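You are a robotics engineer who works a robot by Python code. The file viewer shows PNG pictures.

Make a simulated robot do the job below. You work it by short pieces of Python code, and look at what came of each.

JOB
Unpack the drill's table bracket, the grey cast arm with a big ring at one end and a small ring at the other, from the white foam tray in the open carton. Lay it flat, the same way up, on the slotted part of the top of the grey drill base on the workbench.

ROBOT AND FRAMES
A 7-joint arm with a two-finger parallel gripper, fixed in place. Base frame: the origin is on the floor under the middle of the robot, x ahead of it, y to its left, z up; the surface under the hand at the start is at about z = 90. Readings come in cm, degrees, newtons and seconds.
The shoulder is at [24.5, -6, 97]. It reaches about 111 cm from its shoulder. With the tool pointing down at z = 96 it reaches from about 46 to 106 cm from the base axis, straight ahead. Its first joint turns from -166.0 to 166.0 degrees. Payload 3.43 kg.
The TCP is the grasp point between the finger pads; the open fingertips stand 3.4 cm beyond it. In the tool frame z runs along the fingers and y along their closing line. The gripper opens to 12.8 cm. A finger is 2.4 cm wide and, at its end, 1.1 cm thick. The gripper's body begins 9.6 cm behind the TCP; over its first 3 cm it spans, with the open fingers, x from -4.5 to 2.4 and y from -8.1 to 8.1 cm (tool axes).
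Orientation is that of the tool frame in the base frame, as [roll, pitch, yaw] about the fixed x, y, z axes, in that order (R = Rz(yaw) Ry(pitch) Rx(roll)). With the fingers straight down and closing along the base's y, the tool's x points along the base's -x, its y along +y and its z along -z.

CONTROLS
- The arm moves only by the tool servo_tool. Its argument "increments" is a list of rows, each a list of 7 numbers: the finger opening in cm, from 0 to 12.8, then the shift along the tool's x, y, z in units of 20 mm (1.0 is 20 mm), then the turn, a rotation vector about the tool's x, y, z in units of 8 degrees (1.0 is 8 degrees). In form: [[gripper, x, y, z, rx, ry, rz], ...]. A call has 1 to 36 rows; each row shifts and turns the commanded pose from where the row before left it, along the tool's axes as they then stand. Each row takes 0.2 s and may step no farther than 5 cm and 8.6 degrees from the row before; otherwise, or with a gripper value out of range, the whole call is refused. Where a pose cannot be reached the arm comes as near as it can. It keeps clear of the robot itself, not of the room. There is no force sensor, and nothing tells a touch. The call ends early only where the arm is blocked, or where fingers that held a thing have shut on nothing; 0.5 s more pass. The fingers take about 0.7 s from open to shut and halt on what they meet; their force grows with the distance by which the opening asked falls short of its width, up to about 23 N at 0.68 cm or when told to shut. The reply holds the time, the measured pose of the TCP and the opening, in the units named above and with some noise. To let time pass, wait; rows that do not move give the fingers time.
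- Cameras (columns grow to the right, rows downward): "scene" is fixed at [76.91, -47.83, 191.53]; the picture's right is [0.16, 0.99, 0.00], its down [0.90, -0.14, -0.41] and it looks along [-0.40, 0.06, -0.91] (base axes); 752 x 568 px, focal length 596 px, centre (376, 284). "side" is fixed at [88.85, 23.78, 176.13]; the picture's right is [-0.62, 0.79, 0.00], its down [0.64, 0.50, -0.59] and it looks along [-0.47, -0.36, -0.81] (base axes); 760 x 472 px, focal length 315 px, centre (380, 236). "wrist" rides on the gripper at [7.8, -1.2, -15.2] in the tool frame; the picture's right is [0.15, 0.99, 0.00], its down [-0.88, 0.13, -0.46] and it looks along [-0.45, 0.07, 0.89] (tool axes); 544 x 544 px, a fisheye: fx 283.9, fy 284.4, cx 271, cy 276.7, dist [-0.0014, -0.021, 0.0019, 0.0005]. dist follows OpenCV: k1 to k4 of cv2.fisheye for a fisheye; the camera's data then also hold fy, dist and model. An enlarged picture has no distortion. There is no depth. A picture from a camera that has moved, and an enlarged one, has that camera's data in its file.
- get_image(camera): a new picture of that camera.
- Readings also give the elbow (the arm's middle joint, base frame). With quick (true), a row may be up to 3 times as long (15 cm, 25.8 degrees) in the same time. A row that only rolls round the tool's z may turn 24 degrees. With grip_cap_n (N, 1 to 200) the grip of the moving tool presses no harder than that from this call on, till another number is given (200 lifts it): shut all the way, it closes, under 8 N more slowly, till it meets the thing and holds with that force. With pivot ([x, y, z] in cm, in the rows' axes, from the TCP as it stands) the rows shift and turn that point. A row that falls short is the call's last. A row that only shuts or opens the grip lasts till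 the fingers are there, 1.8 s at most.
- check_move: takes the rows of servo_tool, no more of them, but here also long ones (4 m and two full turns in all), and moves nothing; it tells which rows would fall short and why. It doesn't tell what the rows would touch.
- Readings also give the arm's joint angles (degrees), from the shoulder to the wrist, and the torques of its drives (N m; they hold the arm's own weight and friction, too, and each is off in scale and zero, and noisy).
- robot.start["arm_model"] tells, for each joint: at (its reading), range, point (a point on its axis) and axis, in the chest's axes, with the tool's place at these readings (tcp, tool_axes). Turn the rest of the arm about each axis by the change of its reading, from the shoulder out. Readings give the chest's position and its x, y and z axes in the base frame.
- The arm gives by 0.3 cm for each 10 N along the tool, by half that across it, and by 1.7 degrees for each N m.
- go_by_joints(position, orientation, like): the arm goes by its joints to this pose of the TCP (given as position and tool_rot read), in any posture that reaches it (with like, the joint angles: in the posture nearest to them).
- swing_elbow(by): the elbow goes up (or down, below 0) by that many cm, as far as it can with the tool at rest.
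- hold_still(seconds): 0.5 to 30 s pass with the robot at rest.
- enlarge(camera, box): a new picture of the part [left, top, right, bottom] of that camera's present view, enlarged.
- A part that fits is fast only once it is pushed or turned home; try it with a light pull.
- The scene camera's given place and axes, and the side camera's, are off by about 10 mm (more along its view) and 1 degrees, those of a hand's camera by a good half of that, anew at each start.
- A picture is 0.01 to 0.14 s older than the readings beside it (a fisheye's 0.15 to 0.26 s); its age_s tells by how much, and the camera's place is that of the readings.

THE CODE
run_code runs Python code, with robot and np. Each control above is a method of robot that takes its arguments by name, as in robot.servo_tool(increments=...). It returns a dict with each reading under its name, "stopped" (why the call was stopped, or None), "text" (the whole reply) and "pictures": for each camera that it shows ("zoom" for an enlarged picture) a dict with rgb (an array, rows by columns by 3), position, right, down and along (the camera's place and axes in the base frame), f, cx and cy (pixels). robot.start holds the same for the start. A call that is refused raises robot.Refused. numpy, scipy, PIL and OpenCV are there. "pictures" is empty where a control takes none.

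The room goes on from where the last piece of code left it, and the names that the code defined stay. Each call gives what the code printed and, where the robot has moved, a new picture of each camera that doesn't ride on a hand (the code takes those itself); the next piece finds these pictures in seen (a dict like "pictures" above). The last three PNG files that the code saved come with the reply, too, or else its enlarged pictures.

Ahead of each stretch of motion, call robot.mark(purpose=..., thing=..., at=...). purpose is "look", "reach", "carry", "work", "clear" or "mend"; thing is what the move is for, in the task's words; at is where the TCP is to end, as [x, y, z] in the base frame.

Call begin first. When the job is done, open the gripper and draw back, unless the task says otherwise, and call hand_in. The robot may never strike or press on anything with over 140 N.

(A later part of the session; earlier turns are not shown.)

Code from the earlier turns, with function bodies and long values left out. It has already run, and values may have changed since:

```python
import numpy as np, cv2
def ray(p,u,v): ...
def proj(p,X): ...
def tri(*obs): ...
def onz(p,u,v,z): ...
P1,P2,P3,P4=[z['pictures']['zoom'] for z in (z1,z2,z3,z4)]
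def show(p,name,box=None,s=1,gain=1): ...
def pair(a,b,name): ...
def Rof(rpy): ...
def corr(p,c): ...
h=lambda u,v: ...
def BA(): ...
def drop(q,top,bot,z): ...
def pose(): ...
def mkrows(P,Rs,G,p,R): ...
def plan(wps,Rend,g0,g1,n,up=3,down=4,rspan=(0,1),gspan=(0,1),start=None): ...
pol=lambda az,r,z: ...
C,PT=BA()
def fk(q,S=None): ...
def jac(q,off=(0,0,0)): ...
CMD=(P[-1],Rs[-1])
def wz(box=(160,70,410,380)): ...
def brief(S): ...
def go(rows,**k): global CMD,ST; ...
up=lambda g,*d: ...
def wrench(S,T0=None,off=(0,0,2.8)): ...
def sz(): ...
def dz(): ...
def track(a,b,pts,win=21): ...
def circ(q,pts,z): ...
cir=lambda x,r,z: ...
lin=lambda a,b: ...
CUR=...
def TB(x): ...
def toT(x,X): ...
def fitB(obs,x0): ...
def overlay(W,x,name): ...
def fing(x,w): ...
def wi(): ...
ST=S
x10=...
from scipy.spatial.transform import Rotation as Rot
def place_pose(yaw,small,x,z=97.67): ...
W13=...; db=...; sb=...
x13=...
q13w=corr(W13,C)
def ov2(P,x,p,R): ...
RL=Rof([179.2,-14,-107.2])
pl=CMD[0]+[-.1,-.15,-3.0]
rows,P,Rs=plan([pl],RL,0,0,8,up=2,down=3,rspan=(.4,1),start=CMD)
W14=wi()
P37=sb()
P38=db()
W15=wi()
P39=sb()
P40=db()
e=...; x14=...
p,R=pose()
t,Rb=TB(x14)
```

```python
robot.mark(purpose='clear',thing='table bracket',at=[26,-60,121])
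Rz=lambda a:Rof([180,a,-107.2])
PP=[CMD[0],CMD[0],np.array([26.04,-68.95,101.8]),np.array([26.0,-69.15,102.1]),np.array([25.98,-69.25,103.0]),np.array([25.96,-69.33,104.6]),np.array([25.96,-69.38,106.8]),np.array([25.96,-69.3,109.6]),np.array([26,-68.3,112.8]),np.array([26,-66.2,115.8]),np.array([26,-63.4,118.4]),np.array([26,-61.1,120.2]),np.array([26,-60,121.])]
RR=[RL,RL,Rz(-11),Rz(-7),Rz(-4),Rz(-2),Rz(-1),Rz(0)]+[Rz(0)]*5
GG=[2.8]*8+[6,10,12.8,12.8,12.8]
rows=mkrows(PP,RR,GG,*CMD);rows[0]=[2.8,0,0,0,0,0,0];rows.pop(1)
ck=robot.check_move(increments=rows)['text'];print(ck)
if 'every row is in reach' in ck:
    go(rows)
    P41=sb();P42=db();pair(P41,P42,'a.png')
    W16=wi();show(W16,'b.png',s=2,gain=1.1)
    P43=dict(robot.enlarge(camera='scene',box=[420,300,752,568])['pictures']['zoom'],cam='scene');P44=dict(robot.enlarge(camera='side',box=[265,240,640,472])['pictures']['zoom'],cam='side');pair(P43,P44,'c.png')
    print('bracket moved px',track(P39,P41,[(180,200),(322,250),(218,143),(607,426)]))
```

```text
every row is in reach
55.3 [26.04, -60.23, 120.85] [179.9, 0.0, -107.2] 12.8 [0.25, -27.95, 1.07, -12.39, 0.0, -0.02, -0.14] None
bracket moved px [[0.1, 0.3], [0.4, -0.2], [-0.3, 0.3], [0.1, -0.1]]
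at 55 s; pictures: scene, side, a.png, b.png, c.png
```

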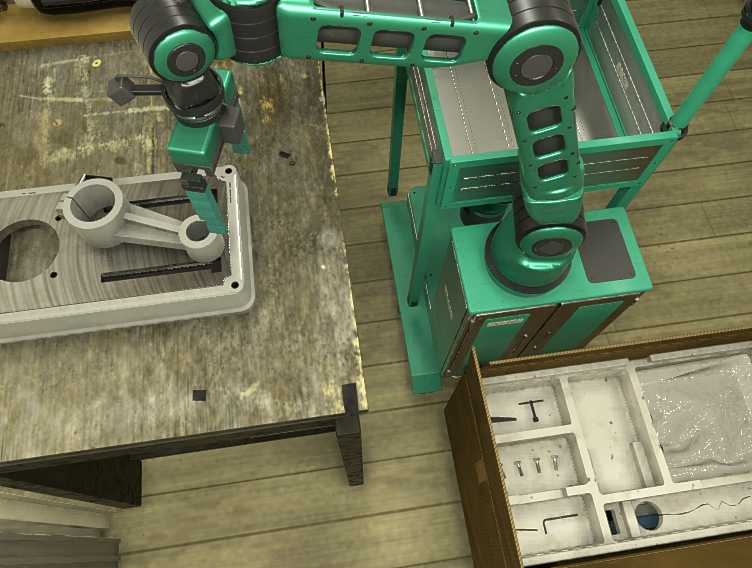

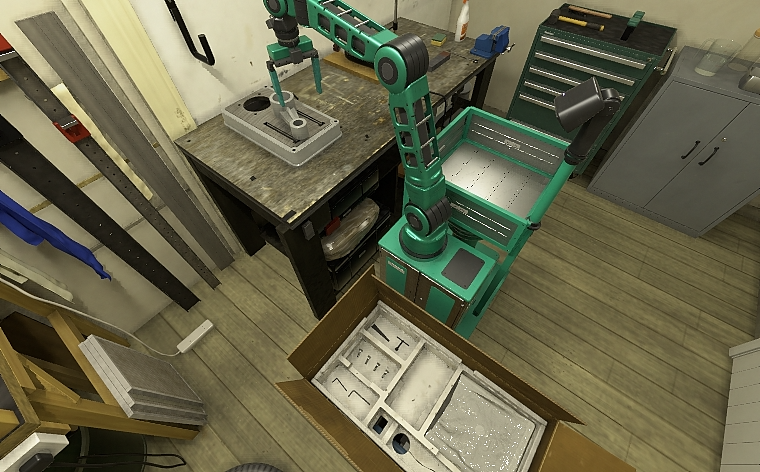

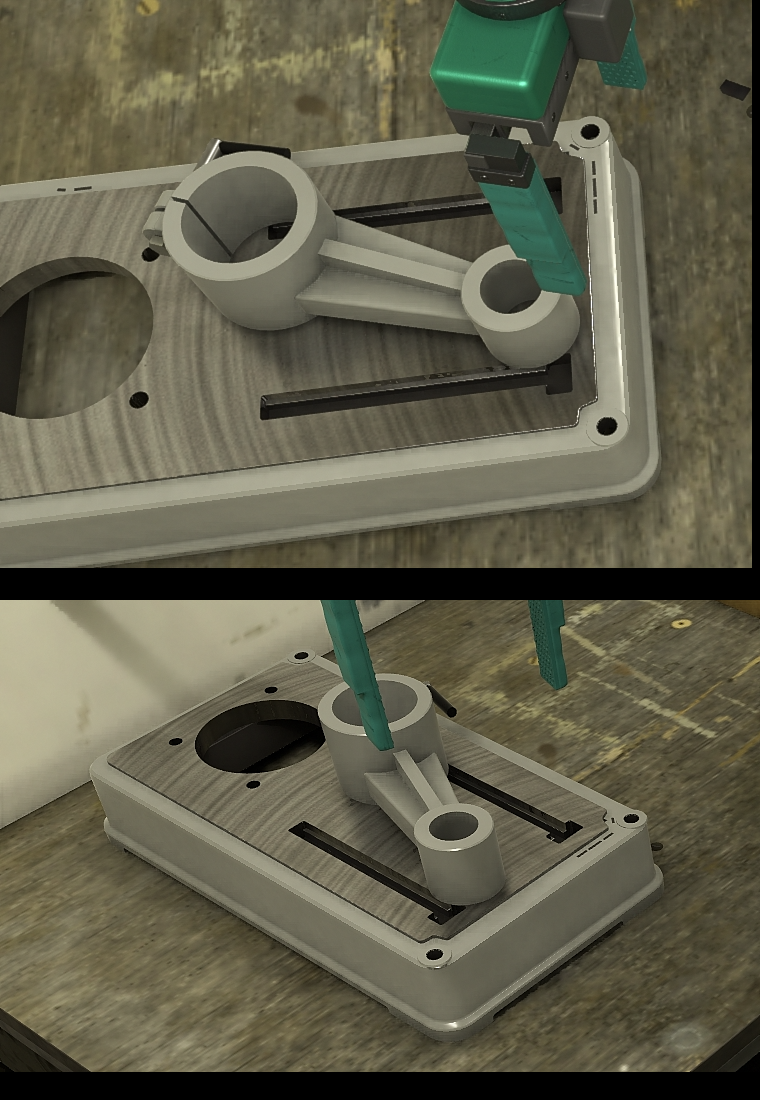

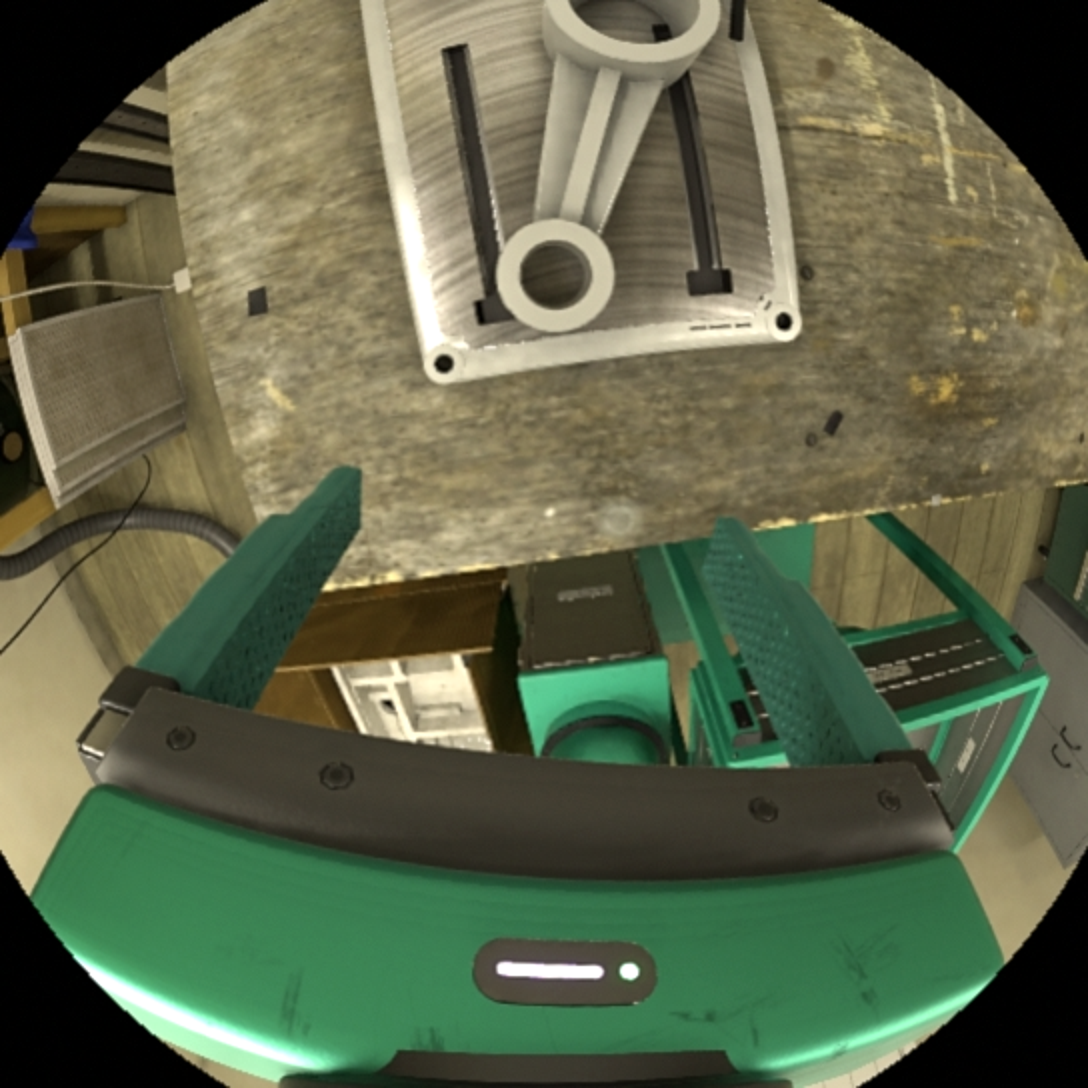

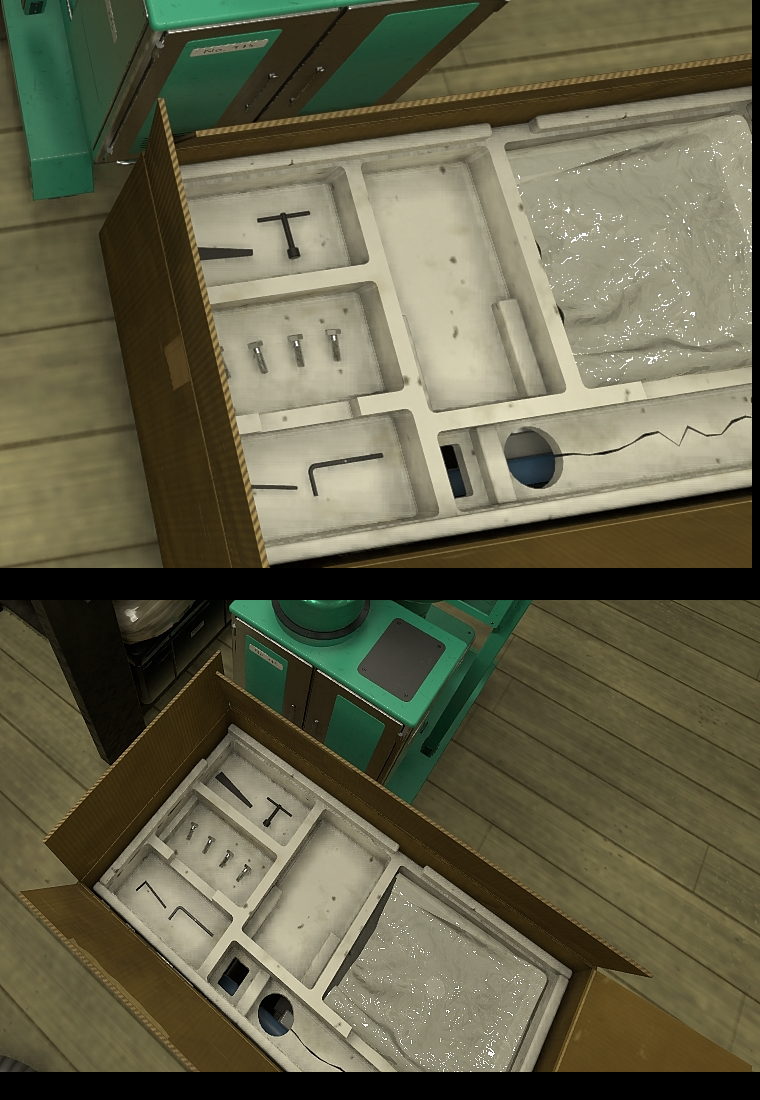

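Request:
hand_in()

```text
Handed in.
```

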